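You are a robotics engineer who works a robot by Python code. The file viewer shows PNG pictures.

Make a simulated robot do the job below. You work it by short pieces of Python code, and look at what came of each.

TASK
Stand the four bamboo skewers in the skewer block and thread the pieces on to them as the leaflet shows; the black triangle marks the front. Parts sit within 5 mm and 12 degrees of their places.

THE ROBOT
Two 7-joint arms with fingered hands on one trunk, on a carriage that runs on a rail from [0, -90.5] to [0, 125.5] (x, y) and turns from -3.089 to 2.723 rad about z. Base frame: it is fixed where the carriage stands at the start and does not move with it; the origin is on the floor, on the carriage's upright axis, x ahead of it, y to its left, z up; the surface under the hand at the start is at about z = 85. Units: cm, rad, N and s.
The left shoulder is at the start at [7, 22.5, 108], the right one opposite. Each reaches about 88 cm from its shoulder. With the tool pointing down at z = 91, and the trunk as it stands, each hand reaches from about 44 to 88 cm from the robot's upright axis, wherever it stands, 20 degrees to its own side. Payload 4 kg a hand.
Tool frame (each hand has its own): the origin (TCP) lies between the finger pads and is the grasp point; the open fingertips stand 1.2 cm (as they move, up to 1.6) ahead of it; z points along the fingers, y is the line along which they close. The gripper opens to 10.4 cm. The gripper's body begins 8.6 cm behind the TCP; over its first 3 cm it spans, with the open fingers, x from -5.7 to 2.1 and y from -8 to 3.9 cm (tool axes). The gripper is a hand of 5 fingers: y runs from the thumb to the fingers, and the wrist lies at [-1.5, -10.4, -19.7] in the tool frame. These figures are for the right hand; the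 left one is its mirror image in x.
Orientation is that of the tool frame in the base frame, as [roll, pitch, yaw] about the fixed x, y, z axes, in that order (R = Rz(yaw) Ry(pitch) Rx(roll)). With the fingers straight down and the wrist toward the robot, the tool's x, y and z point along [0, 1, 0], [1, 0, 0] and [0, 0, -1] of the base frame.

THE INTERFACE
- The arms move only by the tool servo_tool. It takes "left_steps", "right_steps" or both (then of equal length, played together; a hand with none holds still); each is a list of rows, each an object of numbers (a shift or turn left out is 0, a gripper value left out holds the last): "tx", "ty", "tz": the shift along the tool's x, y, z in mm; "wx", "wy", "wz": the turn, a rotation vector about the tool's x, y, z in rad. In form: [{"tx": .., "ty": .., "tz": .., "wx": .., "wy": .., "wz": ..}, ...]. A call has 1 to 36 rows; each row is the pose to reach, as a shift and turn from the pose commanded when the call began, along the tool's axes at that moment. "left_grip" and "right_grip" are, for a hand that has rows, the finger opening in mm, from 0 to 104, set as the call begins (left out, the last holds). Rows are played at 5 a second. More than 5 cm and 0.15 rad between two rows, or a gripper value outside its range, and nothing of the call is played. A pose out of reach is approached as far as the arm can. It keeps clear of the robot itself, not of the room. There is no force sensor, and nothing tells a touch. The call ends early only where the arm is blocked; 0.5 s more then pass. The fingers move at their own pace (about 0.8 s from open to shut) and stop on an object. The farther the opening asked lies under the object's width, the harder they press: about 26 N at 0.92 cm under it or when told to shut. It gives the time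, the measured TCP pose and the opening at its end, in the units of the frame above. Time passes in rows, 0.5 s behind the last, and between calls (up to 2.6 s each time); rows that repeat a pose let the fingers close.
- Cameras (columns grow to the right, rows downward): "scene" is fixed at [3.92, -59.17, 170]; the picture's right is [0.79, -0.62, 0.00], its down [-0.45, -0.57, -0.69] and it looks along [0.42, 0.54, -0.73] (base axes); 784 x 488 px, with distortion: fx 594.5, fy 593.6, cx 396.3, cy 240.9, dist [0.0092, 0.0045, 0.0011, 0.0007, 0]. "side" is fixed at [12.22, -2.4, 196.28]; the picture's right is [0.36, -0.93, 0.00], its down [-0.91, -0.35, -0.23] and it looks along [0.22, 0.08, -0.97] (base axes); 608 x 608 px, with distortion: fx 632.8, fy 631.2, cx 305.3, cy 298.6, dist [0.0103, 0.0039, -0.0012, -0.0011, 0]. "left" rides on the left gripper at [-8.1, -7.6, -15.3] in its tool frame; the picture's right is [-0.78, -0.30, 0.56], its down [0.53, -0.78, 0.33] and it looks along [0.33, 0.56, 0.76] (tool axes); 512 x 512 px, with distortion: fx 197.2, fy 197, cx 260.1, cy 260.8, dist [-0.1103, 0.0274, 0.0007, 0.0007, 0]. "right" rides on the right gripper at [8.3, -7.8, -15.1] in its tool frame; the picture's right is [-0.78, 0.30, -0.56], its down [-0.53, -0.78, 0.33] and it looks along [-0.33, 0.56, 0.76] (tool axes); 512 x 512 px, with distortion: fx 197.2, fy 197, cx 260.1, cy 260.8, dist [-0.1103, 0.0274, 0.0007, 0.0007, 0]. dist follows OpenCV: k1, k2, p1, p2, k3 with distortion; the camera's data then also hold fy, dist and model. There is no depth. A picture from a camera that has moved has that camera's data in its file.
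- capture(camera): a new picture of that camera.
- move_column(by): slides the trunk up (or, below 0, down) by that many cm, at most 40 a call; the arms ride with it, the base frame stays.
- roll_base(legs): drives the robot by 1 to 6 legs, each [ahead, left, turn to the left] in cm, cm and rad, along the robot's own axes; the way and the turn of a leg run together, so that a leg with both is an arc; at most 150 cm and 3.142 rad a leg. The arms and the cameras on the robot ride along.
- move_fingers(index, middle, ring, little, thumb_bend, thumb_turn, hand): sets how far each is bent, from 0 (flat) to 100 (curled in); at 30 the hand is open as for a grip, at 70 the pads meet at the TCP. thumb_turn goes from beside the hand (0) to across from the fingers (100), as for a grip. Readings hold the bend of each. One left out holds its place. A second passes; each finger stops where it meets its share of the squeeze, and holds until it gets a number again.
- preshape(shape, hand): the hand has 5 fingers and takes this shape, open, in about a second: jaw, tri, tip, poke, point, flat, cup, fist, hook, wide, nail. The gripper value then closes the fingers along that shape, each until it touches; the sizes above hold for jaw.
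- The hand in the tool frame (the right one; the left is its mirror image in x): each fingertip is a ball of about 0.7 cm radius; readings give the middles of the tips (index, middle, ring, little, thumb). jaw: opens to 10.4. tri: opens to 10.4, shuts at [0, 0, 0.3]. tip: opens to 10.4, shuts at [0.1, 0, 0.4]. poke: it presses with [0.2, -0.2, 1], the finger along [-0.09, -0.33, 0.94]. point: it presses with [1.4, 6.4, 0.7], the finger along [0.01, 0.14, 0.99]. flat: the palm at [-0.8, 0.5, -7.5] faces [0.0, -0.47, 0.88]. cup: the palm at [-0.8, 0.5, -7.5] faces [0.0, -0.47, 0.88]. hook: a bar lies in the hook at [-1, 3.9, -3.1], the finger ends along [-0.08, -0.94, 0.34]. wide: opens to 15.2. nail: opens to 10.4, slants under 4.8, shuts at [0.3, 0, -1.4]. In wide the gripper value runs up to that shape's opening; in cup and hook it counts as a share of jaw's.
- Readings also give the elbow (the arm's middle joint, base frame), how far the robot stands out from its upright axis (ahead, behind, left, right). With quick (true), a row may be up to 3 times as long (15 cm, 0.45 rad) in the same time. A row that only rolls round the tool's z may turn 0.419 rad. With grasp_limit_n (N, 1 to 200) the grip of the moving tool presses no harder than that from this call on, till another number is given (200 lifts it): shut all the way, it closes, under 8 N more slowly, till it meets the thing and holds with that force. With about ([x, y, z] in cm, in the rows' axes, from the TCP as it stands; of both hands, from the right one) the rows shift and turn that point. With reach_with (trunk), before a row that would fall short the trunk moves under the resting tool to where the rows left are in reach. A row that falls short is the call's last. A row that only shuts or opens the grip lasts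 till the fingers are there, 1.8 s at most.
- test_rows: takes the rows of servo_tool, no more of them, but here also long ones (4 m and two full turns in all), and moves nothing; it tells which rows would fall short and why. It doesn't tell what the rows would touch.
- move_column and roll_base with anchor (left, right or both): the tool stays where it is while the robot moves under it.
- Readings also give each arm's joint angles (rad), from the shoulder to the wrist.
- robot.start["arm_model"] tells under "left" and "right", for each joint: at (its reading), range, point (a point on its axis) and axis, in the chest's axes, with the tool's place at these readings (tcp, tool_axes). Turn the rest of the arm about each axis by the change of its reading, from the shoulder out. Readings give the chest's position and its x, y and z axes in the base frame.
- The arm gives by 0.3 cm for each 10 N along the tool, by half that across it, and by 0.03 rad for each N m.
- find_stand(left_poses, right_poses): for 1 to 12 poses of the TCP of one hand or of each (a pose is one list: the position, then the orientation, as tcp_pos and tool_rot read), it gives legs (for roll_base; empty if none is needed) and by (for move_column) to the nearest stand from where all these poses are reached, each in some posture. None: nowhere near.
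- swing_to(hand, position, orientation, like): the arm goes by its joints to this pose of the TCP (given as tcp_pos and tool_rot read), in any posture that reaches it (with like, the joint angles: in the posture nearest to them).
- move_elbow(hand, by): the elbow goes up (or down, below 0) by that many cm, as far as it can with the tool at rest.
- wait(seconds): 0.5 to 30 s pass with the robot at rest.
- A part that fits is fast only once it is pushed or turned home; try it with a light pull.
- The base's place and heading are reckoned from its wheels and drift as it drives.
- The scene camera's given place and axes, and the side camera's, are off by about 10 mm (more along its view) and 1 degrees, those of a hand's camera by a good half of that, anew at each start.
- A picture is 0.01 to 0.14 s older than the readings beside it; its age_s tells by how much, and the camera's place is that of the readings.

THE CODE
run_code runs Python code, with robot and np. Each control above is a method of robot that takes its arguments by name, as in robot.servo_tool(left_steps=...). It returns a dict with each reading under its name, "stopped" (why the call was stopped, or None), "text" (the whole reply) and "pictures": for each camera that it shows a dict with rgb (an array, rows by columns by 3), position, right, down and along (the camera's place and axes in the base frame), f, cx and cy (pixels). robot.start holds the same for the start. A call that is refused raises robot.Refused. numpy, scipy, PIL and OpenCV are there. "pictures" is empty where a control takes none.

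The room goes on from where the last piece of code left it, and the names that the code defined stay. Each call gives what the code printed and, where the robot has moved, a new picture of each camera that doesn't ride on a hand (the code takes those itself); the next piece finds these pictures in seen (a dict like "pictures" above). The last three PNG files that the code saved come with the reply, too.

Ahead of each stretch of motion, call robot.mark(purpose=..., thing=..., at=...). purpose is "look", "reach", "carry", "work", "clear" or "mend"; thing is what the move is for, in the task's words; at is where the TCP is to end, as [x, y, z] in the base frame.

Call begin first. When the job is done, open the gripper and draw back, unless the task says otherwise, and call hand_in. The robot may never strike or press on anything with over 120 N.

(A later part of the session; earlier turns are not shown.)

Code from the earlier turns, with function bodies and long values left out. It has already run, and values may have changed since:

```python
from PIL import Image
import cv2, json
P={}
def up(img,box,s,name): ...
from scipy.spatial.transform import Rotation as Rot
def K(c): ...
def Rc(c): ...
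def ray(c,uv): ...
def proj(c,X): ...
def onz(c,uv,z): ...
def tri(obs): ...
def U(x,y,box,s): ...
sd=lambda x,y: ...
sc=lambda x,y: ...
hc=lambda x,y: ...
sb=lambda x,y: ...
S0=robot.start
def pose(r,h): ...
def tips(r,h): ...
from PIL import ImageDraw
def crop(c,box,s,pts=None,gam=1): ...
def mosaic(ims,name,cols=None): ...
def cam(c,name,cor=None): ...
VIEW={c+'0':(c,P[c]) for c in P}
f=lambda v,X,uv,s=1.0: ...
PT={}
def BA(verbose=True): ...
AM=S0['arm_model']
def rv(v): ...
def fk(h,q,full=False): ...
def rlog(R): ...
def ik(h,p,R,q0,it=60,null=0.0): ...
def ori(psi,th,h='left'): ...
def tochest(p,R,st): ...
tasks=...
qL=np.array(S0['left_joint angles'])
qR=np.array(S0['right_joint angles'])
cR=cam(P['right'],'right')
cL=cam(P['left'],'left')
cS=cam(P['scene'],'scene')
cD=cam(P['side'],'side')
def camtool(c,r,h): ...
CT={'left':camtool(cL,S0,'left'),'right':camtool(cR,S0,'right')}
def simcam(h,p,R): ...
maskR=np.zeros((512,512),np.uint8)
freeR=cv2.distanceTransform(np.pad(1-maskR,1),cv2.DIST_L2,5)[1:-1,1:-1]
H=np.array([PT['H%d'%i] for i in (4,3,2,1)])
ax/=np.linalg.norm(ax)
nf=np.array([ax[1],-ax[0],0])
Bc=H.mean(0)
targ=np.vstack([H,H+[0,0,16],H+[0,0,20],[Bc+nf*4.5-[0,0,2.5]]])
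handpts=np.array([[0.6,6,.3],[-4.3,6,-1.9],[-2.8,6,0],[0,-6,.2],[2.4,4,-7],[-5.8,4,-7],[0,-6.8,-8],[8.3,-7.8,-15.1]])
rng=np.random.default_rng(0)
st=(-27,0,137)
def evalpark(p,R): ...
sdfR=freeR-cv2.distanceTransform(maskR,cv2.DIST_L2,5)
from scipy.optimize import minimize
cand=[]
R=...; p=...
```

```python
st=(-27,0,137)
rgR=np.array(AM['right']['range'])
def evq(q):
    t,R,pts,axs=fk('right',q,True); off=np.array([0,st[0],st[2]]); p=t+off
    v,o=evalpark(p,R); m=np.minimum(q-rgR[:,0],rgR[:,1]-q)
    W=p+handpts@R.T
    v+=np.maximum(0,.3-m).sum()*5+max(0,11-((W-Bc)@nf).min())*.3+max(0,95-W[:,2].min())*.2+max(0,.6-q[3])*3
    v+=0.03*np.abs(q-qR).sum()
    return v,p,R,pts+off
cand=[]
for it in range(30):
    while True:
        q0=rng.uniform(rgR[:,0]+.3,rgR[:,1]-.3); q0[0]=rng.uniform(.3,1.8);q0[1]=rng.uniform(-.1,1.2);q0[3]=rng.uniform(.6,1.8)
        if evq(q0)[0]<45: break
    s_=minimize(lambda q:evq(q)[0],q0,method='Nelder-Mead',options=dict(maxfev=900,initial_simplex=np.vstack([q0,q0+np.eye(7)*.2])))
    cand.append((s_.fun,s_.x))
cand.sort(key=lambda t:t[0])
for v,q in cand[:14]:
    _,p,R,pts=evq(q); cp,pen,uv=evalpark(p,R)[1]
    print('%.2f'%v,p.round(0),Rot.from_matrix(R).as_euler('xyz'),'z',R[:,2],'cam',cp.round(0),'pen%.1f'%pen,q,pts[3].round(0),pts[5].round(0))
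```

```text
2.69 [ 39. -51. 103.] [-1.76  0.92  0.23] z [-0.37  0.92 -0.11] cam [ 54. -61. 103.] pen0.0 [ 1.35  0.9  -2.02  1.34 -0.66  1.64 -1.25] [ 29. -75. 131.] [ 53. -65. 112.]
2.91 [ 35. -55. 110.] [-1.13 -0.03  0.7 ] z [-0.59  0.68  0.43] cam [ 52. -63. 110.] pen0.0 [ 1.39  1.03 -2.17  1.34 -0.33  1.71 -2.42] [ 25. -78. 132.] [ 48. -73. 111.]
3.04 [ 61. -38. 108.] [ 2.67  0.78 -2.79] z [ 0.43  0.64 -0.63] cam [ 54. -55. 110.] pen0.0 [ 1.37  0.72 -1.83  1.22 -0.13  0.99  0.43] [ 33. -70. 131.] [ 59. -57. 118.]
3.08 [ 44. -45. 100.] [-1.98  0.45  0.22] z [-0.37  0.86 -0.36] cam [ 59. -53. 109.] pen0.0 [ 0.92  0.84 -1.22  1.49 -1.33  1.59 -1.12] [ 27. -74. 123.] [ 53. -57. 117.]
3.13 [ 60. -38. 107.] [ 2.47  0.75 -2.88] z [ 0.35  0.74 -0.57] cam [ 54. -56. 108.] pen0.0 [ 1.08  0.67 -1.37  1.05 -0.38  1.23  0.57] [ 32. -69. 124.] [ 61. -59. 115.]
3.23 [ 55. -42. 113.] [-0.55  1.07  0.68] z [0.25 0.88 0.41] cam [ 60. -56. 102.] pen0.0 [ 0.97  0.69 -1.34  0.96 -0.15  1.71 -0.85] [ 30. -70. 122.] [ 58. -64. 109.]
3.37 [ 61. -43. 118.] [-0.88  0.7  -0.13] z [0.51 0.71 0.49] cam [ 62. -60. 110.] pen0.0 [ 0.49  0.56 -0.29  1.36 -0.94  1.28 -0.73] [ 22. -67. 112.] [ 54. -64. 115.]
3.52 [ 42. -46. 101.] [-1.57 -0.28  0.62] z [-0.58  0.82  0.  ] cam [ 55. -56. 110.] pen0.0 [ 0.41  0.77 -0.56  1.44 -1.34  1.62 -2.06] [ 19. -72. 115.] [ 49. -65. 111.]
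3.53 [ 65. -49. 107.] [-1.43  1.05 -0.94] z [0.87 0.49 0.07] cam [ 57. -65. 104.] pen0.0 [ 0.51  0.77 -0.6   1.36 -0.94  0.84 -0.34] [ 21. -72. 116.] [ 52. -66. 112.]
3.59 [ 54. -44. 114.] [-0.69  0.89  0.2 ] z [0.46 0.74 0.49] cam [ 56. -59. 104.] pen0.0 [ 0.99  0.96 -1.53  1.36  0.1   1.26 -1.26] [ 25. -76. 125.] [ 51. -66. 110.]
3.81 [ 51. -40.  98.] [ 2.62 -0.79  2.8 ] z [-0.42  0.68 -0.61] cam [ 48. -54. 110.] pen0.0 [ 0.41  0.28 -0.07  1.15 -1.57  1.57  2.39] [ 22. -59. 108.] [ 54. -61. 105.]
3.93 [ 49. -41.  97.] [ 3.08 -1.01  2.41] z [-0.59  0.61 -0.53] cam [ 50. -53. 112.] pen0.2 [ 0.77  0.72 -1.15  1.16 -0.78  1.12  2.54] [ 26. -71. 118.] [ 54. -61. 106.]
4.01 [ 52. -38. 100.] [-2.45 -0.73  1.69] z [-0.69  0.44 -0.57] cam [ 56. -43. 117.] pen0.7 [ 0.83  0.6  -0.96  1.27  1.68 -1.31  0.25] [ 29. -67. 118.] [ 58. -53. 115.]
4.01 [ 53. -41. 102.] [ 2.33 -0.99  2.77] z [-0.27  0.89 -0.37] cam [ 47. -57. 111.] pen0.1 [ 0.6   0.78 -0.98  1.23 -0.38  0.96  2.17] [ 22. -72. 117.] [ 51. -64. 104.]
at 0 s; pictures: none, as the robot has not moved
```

```python
LOG=[]; RD={}
def snap(tag,cams=('left','right','side','scene')):
    for c in cams:
        VIEW[c+tag]=(c,robot.capture(camera=c)['pictures'][c])
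    RD[tag]=LOG[-1]
def V(n): return cam(VIEW[n][1],VIEW[n][0])
robot.mark(purpose='reach',thing='bamboo skewer',at=[53.8,5,112.4])
r=robot.roll_base(legs=[[0,-27,0]]);LOG.append(r);print(r['text'])
snap('1')
r=robot.move_column(by=29,anchor='both');LOG.append(r);print(r['text'])
snap('2')
for t in '12':
    for h in ['left','right']: print(t,h,VIEW[h+t][1]['position'],camtool(VIEW[h+t][1],RD[t],h)[0])
crop(V('left2'),(0,0,512,512),2).save('a.png');crop(V('right2'),(0,0,512,512),2).save('b.png')
```

```text
time_s: 2.1
left_tcp_pos: [53.67, 5.46, 112.33]
left_tool_rot: [-3.14, 0.0, 1.57]
left_opening: 10.35
left_shape: jaw
left_bend: [30.0, 30.0, 30.0, 30.0, 30.0, 97.0]
left_fingertips: [[-0.58, 5.82, 0.31], [1.12, 5.85, 0.39], [2.78, 6.02, 0.01], [4.33, 5.64, -1.87], [-0.01, -5.93, 0.16]]
left_joint angles: [1.438, 0.866, -0.553, 1.772, 1.138, -1.991, 0.56]
left_elbow: [29.77, 21.09, 106.43]
right_tcp_pos: [57.55, -35.23, 111.24]
right_tool_rot: [-3.14, 0.002, 1.57]
right_opening: 10.38
right_shape: jaw
right_bend: [30.0, 30.0, 30.0, 30.0, 30.0, 97.0]
right_fingertips: [[0.67, 5.84, 0.29], [-1.08, 5.9, 0.35], [-2.8, 5.86, -0.01], [-4.29, 5.73, -1.87], [0.0, -5.96, 0.23]]
right_joint angles: [1.874, 0.499, -1.274, 1.642, -1.862, 1.714, -2.065]
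right_elbow: [36.06, -63.97, 117.85]
trunk travel left (down, up): [-57.5, 36.5]
robot x, y, heading: [0.14, -26.87, 0.002]
stands out: [65.2, 22.8, 174.3, 85.7]
chest position: [0.0, -26.55, 107.98]
chest axes: [[1.0, 0.0002, 0.0], [-0.0002, 1.0, -0.002], [0.0, 0.002, 1.0]]
time_s: 6.9
left_tcp_pos: [53.71, 5.09, 112.3]
left_tool_rot: [-3.14, -0.001, 1.57]
left_opening: 10.35
left_shape: jaw
left_bend: [30.0, 30.0, 30.0, 30.0, 30.0, 97.0]
left_fingertips: [[-0.58, 5.82, 0.31], [1.12, 5.85, 0.39], [2.78, 6.02, 0.01], [4.33, 5.64, -1.87], [-0.01, -5.93, 0.16]]
left_joint angles: [0.642, 1.093, -0.592, 2.033, 0.859, -1.328, 0.702]
left_elbow: [18.25, 25.12, 124.56]
right_tcp_pos: [57.55, -35.31, 111.17]
right_tool_rot: [-3.14, 0.0, 1.57]
right_opening: 10.38
right_shape: jaw
right_bend: [30.0, 30.0, 30.0, 30.0, 30.0, 97.0]
right_fingertips: [[0.67, 5.84, 0.29], [-1.08, 5.9, 0.35], [-2.8, 5.86, -0.01], [-4.29, 5.73, -1.87], [0.0, -5.96, 0.23]]
right_joint angles: [1.417, 0.599, -1.559, 1.869, -2.34, 1.367, -1.791]
right_elbow: [35.95, -66.87, 132.22]
trunk travel left (down, up): [-86.5, 7.5]
robot x, y, heading: [0.14, -26.87, 0.002]
stands out: [65.2, 22.8, 174.3, 85.7]
chest position: [-0.07, -26.81, 136.76]
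chest axes: [[1.0, 0.0002, 0.0], [-0.0002, 1.0, 0.0], [0.0, 0.0, 1.0]]
1 left [ 45.9   -2.71 127.69] [ -8.18  -7.79 -15.35]
1 right [ 49.79 -26.86 126.48] [  8.33  -7.79 -15.24]
2 left [ 45.79  -2.94 127.49] [ -8.02  -7.94 -15.19]
2 right [ 49.81 -27.24 126.32] [  8.06  -7.77 -15.14]
at 7 s; pictures: scene, side, a.png, b.png
```

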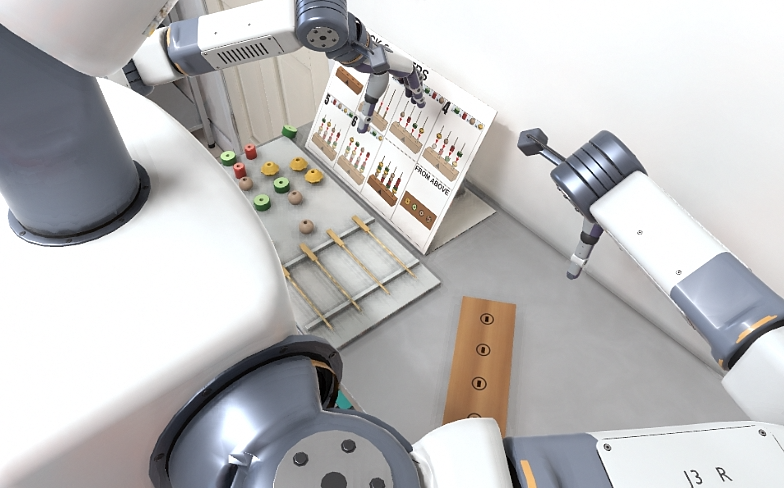

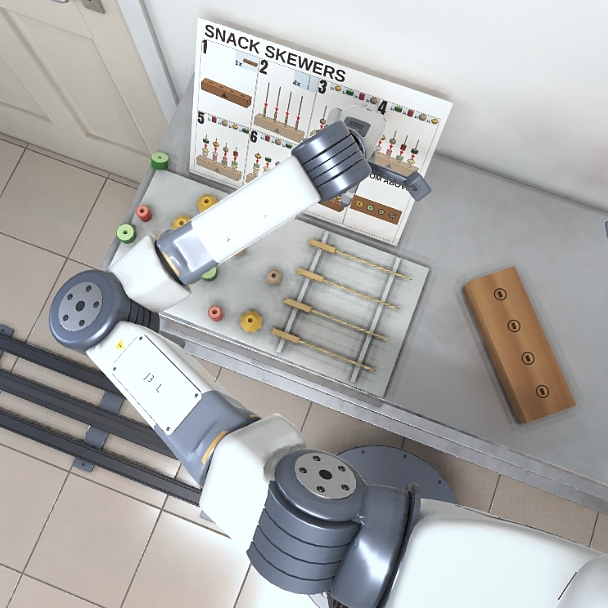

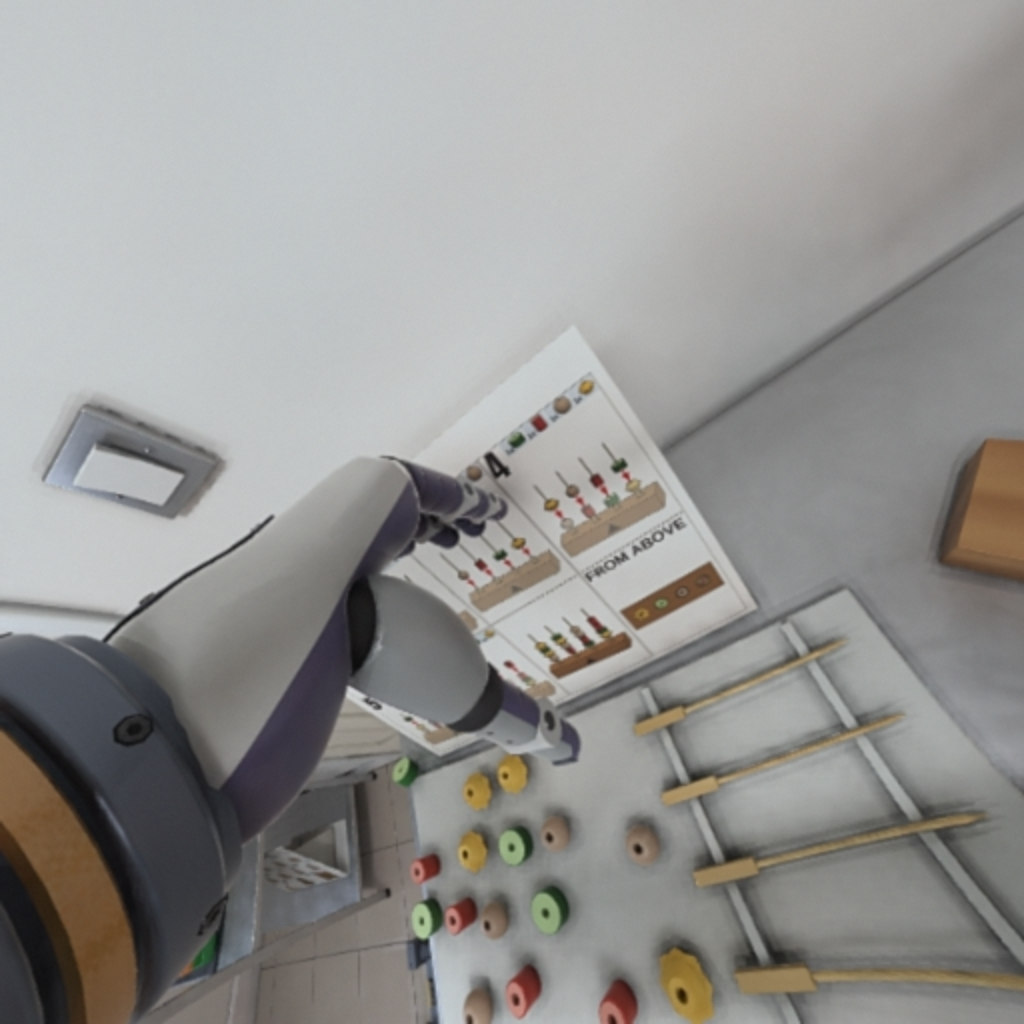

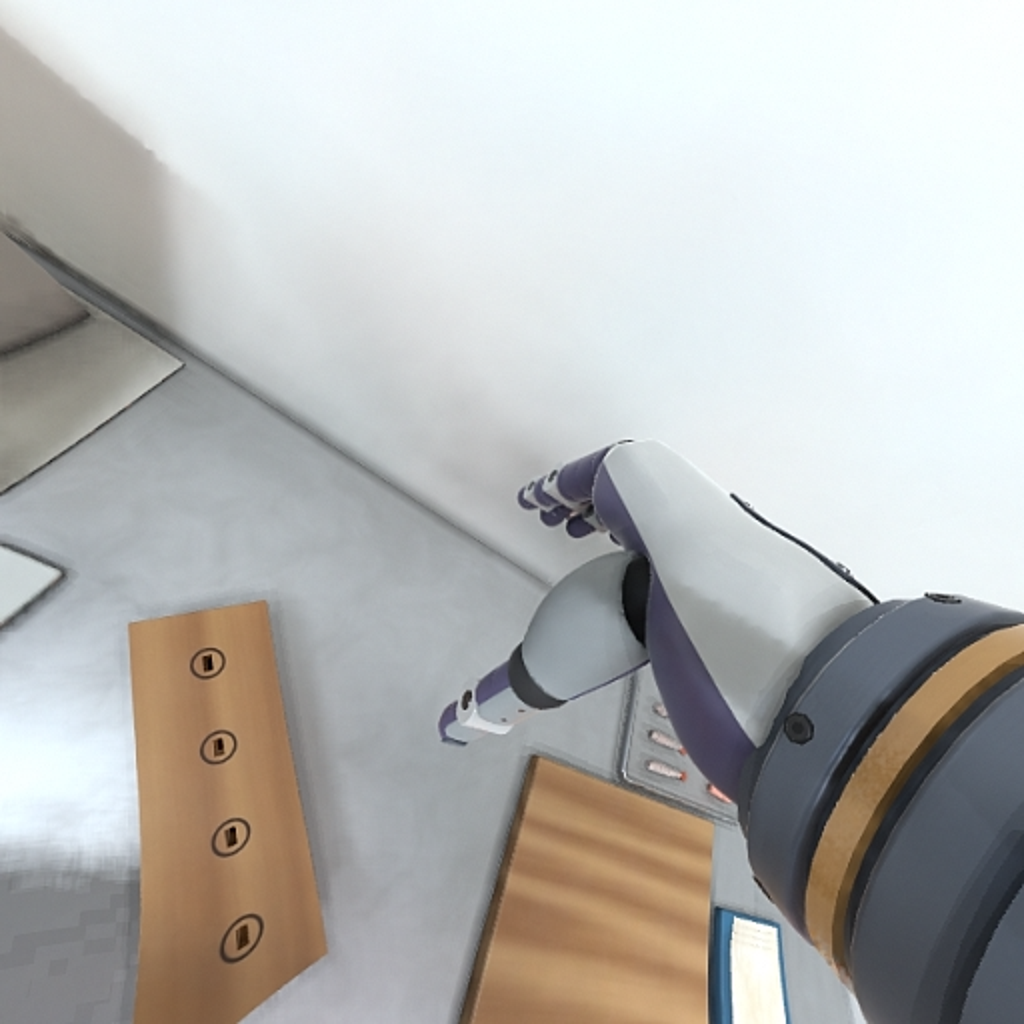

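```python
c=V('right2')
mosaic([crop(c,(u-16,v-16,u+16,v+16),16) for u,v in proj(c,H).round()],'a.png',2)
c=V('left2')
mosaic([crop(c,(300,290,512,512),6)],'b.png')
crop(V('side2'),(260,220,420,390),8).save('c.png')
```

```text
at 7 s; pictures: a.png, b.png, c.png
```

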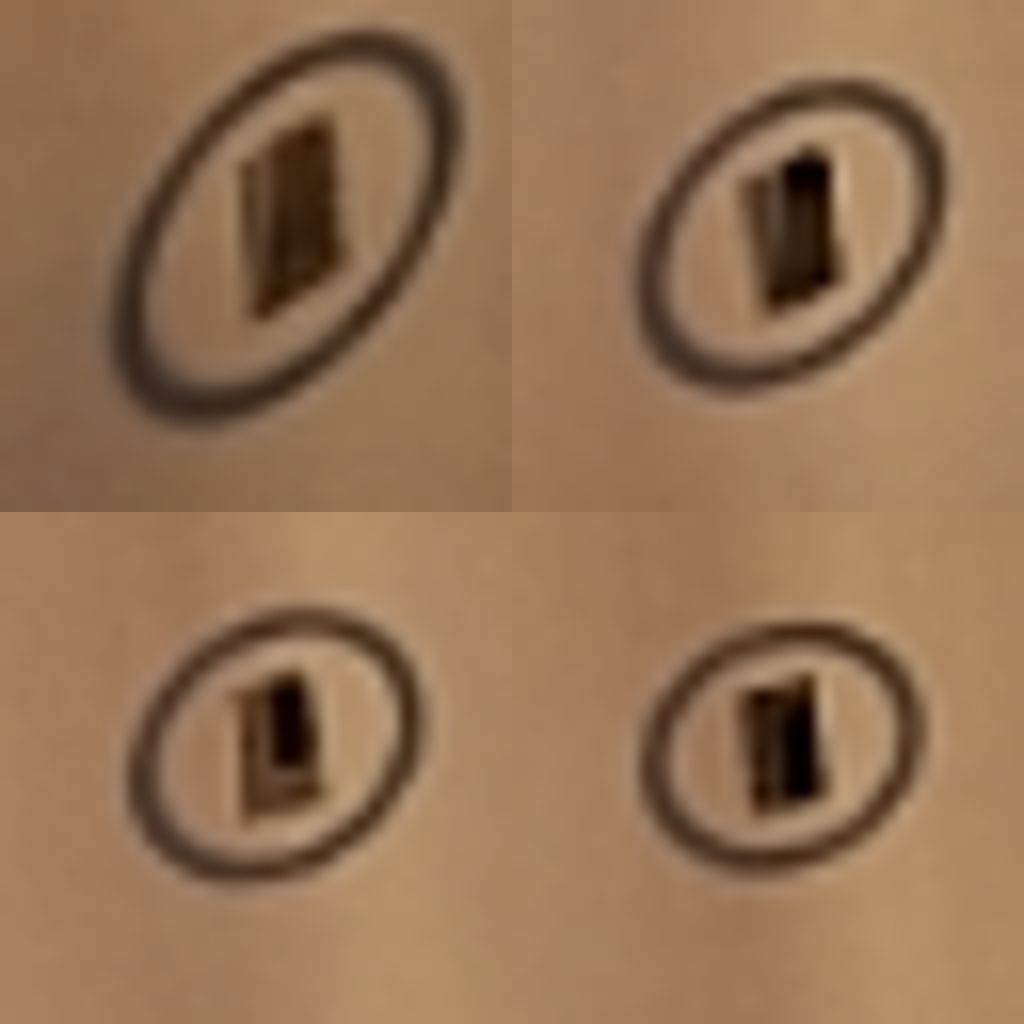

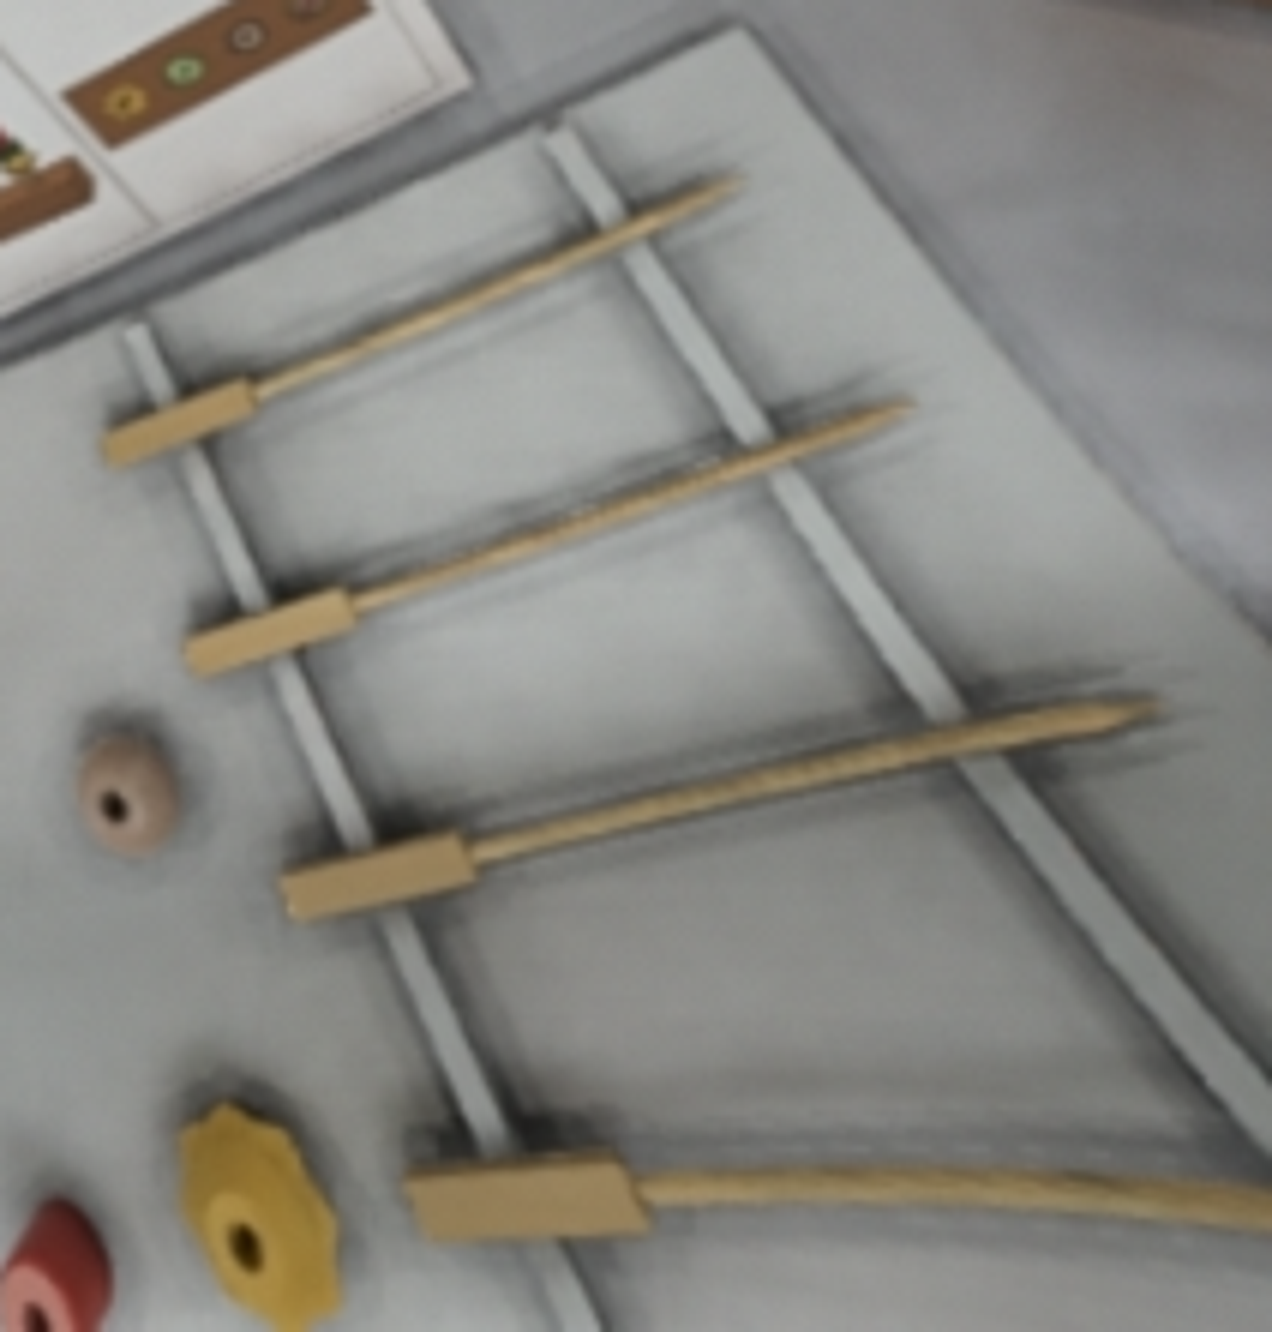

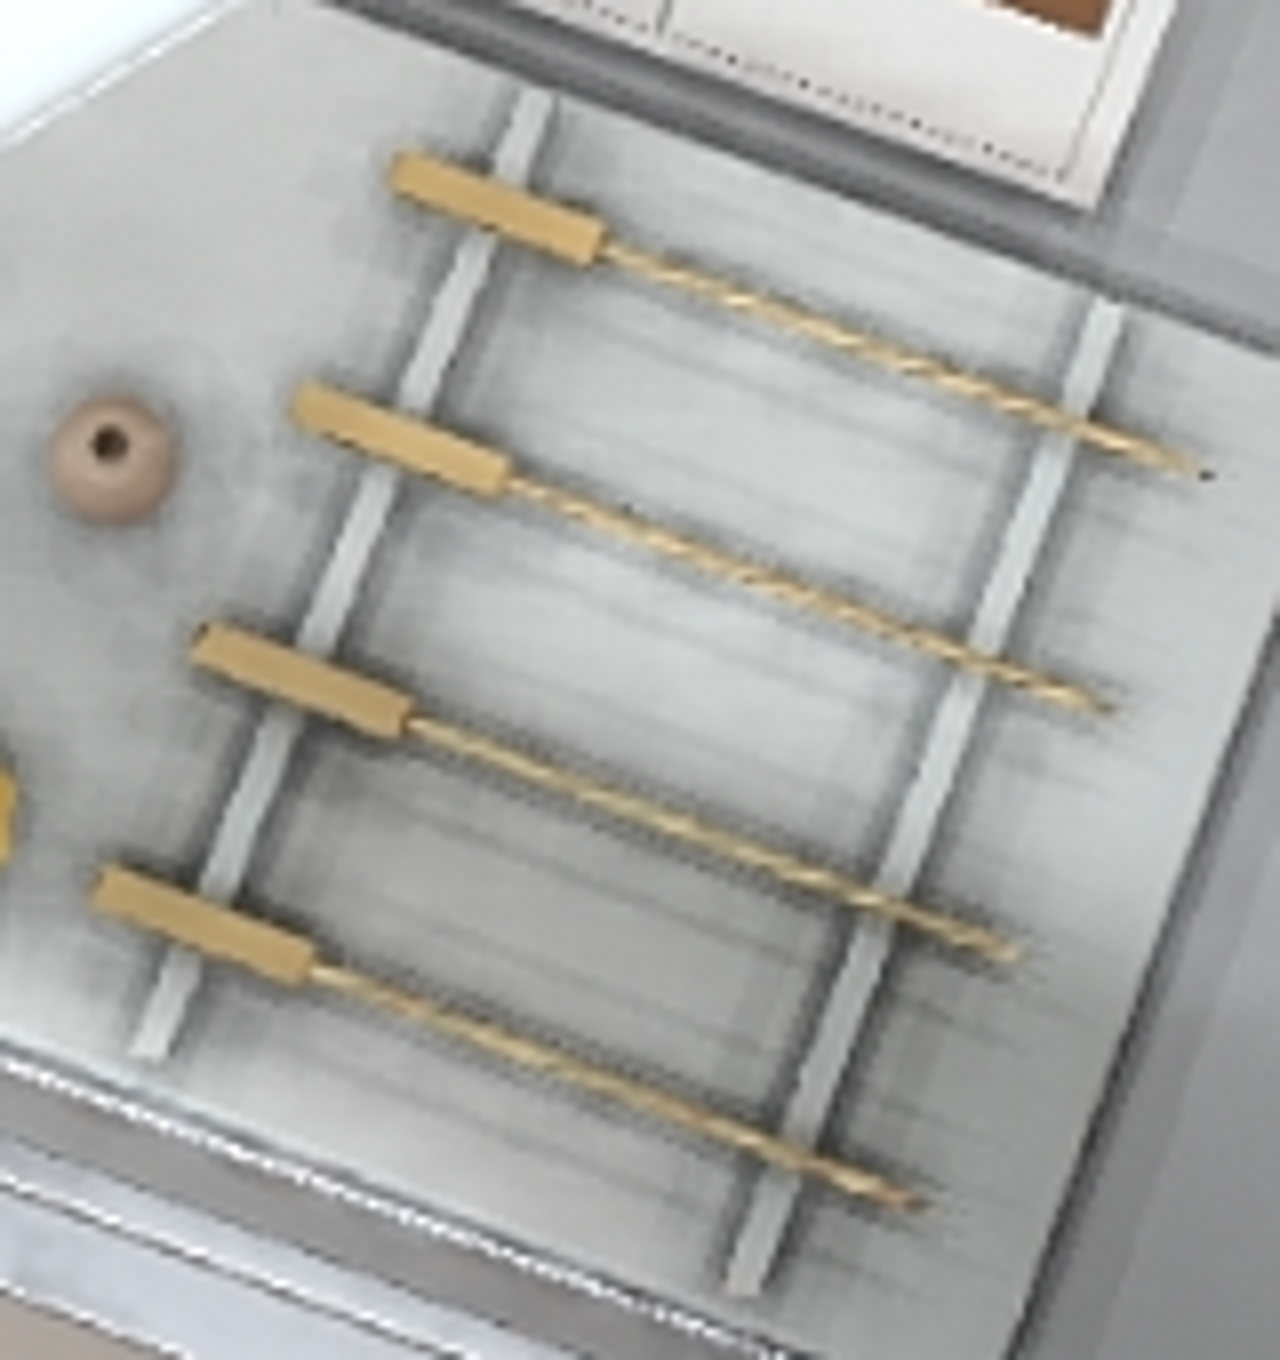

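```python
def ortho(c,o,ex,ey,w,h,s,grid=0,gam=1,arr=False):
    a=(np.arange(int(w*s))+.5)/s-w/2; b=h/2-(np.arange(int(h*s))+.5)/s
    A,B=np.meshgrid(a,b); X=np.array(o)+A.reshape(-1,1)*np.array(ex)+B.reshape(-1,1)*np.array(ey)
    uv=proj(c,X).astype(np.float32).reshape(A.shape+(2,))
    im=cv2.remap(c['rgb'],uv[...,0],uv[...,1],cv2.INTER_CUBIC)
    if gam!=1: im=(255*(im/255.)**gam).astype(np.uint8)
    if arr: return im,A,B
    im=Image.fromarray(im)
    if grid:
        d=ImageDraw.Draw(im)
        for gx in np.arange(-20,21)*grid:
            for gy in np.arange(-20,21)*grid:
                x=(gx+w/2)*s-.5;y=(h/2-gy)*s-.5; k=4 if gx==0 and gy==0 else 1
                d.line([x-k,y,x+k,y],fill=(0,0,255));d.line([x,y-k,x,y+k],fill=(0,0,255))
    return im
ex,ey,ez=np.eye(3)
mosaic([ortho(V(n),h,ax,-nf,3,3,100,.5) for n in ['right2','right1','side2','scene2'] for h in H],'a.png',4)
mosaic([ortho(V(n),(PT['N%d'%i]+PT['E%d'%i])/2*[1,1,0]+[0,0,87.3],-ey,ex,7,2.4,90,.5) for i in (1,2,3,4) for n in ['left2','side2']],'b.png',2)
```

```text
at 7 s; pictures: a.png, b.png
```

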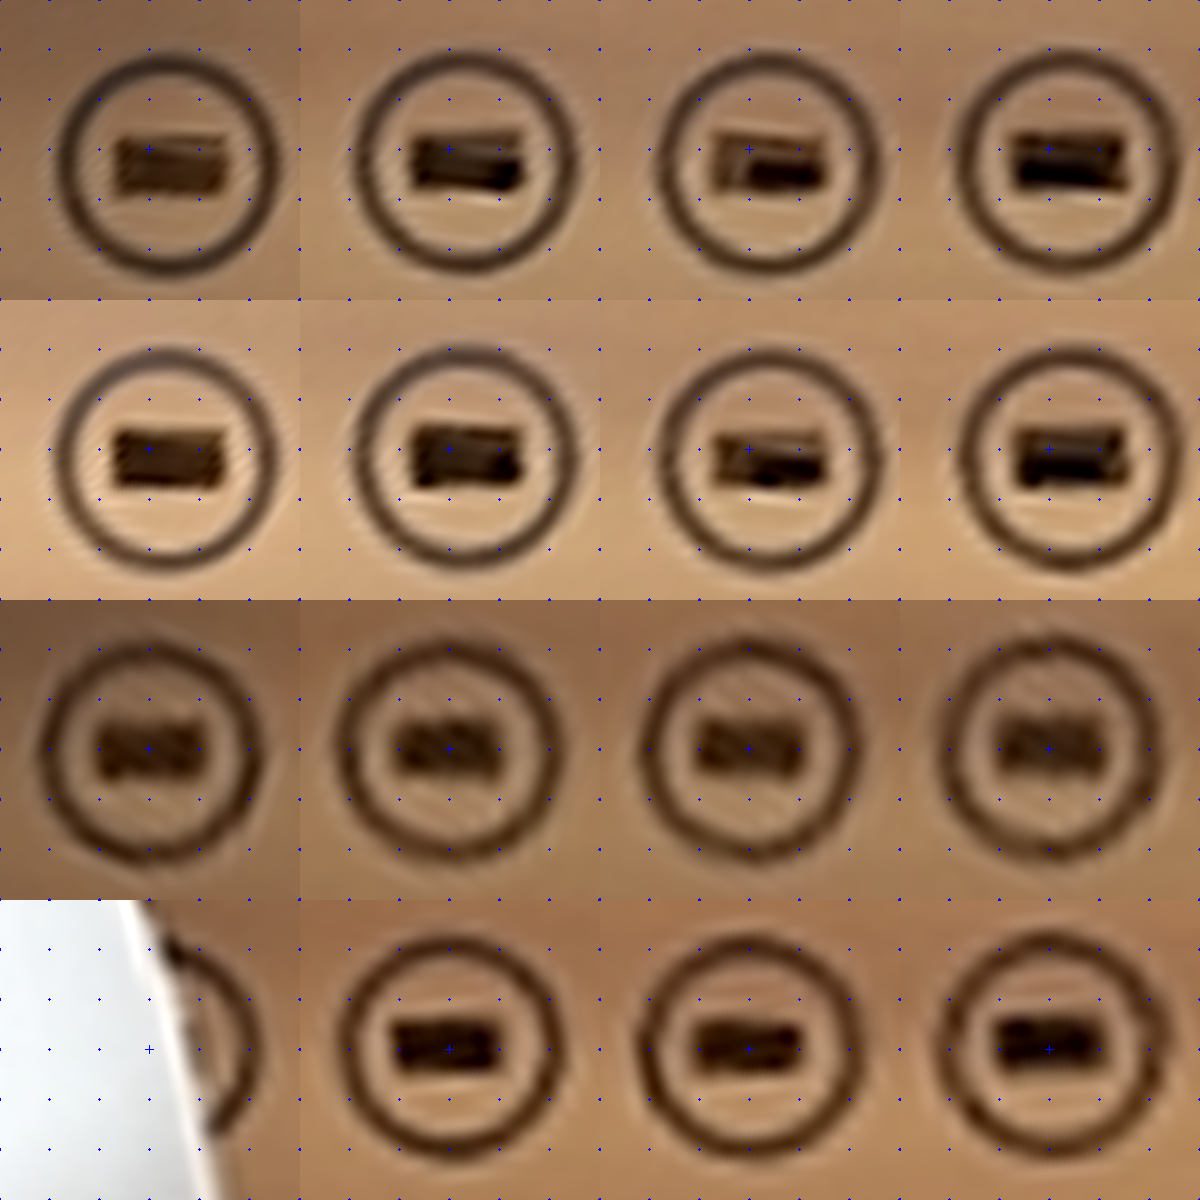

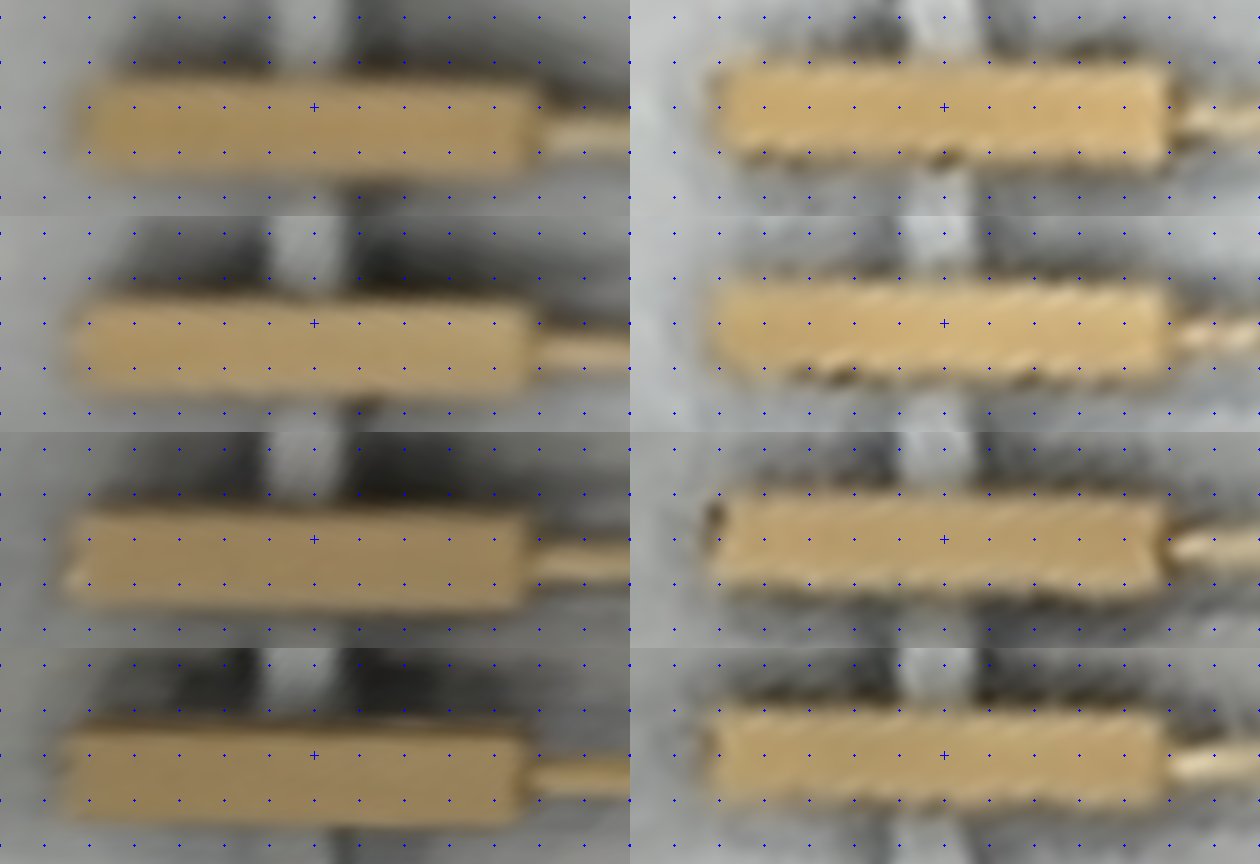

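```python
robot.mark(purpose='reach',thing='bamboo skewer',at=[48.3,6.8,87.2])
r=robot.preshape(shape='tip',hand='left');LOG.append(r);print(r['text'])
snap('3')
T=tips(r,'left')
mosaic([crop(V('scene3'),(330,20,450,150),6,proj(V('scene3'),T)),crop(V('left3'),(160,200,320,400),4,proj(V('left3'),T),.7)],'a.png')
qR=np.array(r['right_joint angles']);qL=np.array(r['left_joint angles'])
st=(-26.85,0,136.85)
def evq2(q):
    v,p,R,pts=evq(q); cp=p+R@CT['right'][0]
    return v+0.03*abs((cp-Bc)@ax+4)+max(0,cp[2]-108)*.1
cand=[]
for q0 in [[1.35,.9,-2.02,1.34,-.66,1.64,-1.25],[.92,.84,-1.22,1.49,-1.33,1.59,-1.12],[.41,.77,-.56,1.44,-1.34,1.62,-2.06],[.7,.8,-.9,1.4,-1.2,1.6,-1.3]]:
    q0=np.array(q0)
    for k in range(3):
        s_=minimize(evq2,q0,method='Nelder-Mead',options=dict(maxfev=1200,initial_simplex=np.vstack([q0,q0+np.eye(7)*.15]))); q0=s_.x
    cand.append((s_.fun,s_.x))
for v,q in cand:
    _,p,R,pts=evq(q); cp,pen,uv=evalpark(p,R)[1]; c=simcam('right',p,R)
    print('%.2f'%v,p.round(0),Rot.from_matrix(R).as_euler('xyz'),'z',R[:,2],'cam',cp.round(0),'pen%.1f'%pen,q,pts[3].round(0),pts[5].round(0))
    print(uv.round(0).tolist(),1/np.linalg.norm(proj(c,targ[:8]+ax*.1)-uv[:8],axis=1))
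```

```text
time_s: 7.8
left_tcp_pos: [53.64, 5.2, 112.29]
left_tool_rot: [-3.14, -0.001, 1.57]
left_opening: 9.77
left_shape: tip
left_bend: [31.0, 92.0, 93.0, 92.0, 33.0, 97.0]
left_fingertips: [[0.0, 5.76, 0.15], [0.88, -0.3, -4.6], [2.53, -0.69, -5.17], [3.74, -1.03, -5.65], [-0.01, -5.93, 0.16]]
left_joint angles: [0.644, 1.094, -0.59, 2.035, 0.86, -1.33, 0.702]
left_elbow: [18.25, 25.12, 124.56]
right_tcp_pos: [57.61, -35.29, 111.38]
right_tool_rot: [-3.14, 0.0, 1.57]
right_opening: 10.38
right_shape: jaw
right_bend: [30.0, 30.0, 30.0, 30.0, 30.0, 97.0]
right_fingertips: [[0.67, 5.84, 0.29], [-1.08, 5.9, 0.35], [-2.8, 5.86, -0.01], [-4.29, 5.73, -1.87], [0.0, -5.96, 0.23]]
right_joint angles: [1.417, 0.599, -1.557, 1.871, -2.34, 1.368, -1.792]
right_elbow: [35.95, -66.87, 132.22]
trunk travel left (down, up): [-86.5, 7.5]
robot x, y, heading: [0.14, -26.87, 0.002]
stands out: [65.2, 22.8, 174.3, 85.7]
chest position: [-0.06, -26.81, 136.75]
chest axes: [[1.0, 0.0002, 0.0], [-0.0002, 1.0, 0.0], [0.0, 0.0, 1.0]]
2.82 [ 40. -49. 106.] [-1.8   0.8   0.31] z [-0.45  0.88 -0.16] cam [ 56. -58. 108.] pen0.0 [ 1.42  0.9  -1.96  1.43 -0.74  1.64 -1.23] [ 29. -75. 133.] [ 54. -62. 117.]
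[[159.0, 239.0], [118.0, 249.0], [72.0, 261.0], [14.0, 275.0], [194.0, 336.0], [148.0, 355.0], [96.0, 379.0], [22.0, 413.0], [205.0, 364.0], [159.0, 387.0], [104.0, 415.0], [21.0, 462.0], [78.0, 223.0]] [1.51 1.34 1.16 0.84 1.3  1.13 0.94 0.54]
3.08 [ 44. -45. 100.] [-1.99  0.51  0.13] z [-0.32  0.88 -0.36] cam [ 58. -54. 108.] pen0.0 [ 0.91  0.85 -1.2   1.5  -1.31  1.6  -1.02] [ 26. -74. 123.] [ 53. -58. 116.]
[[225.0, 279.0], [188.0, 286.0], [149.0, 294.0], [106.0, 302.0], [256.0, 380.0], [209.0, 396.0], [156.0, 415.0], [95.0, 436.0], [267.0, 414.0], [217.0, 435.0], [160.0, 460.0], [84.0, 498.0], [161.0, 260.0]] [1.69 1.55 1.44 1.35 1.28 1.14 1.01 0.79]
2.99 [ 41. -48. 101.] [-1.69  0.54  0.36] z [-0.41  0.91 -0.11] cam [ 56. -58. 105.] pen0.0 [ 0.86  0.92 -1.24  1.4  -1.09  1.66 -1.33] [ 24. -75. 123.] [ 52. -63. 112.]
[[193.0, 256.0], [153.0, 258.0], [110.0, 261.0], [63.0, 263.0], [204.0, 364.0], [155.0, 373.0], [101.0, 384.0], [33.0, 399.0], [208.0, 397.0], [157.0, 409.0], [98.0, 424.0], [14.0, 453.0], [124.0, 228.0]] [1.56 1.43 1.33 1.19 1.28 1.15 1.   0.69]
3.07 [ 41. -48. 101.] [-1.74  0.49  0.32] z [-0.38  0.91 -0.15] cam [ 56. -58. 106.] pen0.0 [ 0.75  0.93 -1.08  1.47 -1.19  1.65 -1.29] [ 23. -76. 122.] [ 51. -63. 113.]
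[[198.0, 260.0], [159.0, 262.0], [117.0, 264.0], [73.0, 265.0], [206.0, 368.0], [157.0, 375.0], [103.0, 384.0], [36.0, 397.0], [209.0, 402.0], [157.0, 413.0], [97.0, 426.0], [14.0, 452.0], [132.0, 232.0]] [1.59 1.48 1.4  1.29 1.26 1.15 1.02 0.73]
at 10 s; pictures: scene, side, a.png
```

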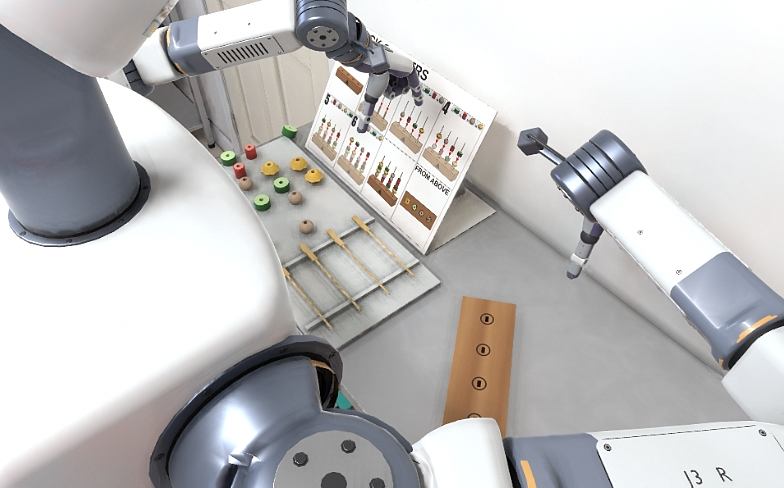

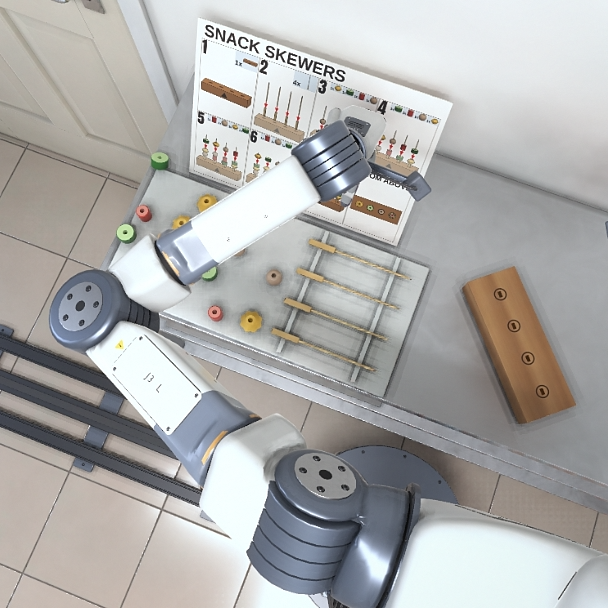

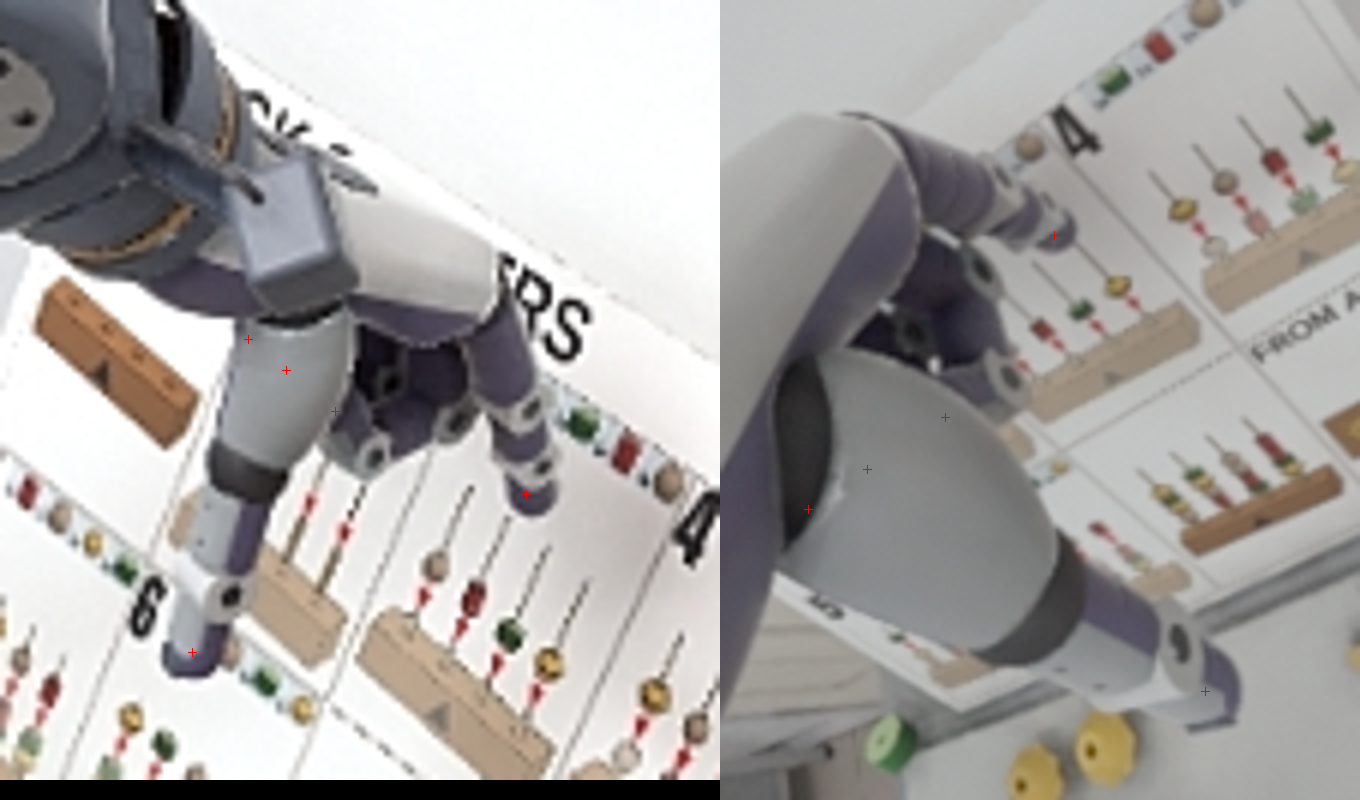

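```python
p,R=pose(r,'left')
for n,a,b in [('midPIP',(455,425),(980,270)),('midDIP',(375,455),(1012,380)),('idxPIP',(532,410),(1000,180)),('idxDIP',(543,467),(1043,207)),('thDIP',(230,597),(1182,643)),('idxMCP',(500,275),(890,150)),('thPIP',(250,480),(1060,610))]:
    X,e=tri([(V('scene3'),U(*a,(330,20),6)),(V('left3'),U(b[0]-720,b[1],(160,200),4))]); print(n,R.T@(X-p),e)
up(V('side3')['rgb'],(280,90,450,230),7,'a.png')
```

```text
midPIP [ 0.54  3.63 -2.8 ] [0.6, 1.0]
midDIP [ 0.02  0.35 -3.41] [0.0, 0.0]
idxPIP [-1.11  4.9  -3.56] [0.2, 0.3]
idxDIP [-0.54  5.84 -0.99] [0.1, 0.1]
thDIP [-0.91 -5.22 -1.83] [0.2, 0.6]
idxMCP [-1.41  3.31 -7.88] [2.9, 6.4]
thPIP [-1.14 -4.63 -5.35] [0.1, 0.2]
at 10 s; pictures: a.png
```

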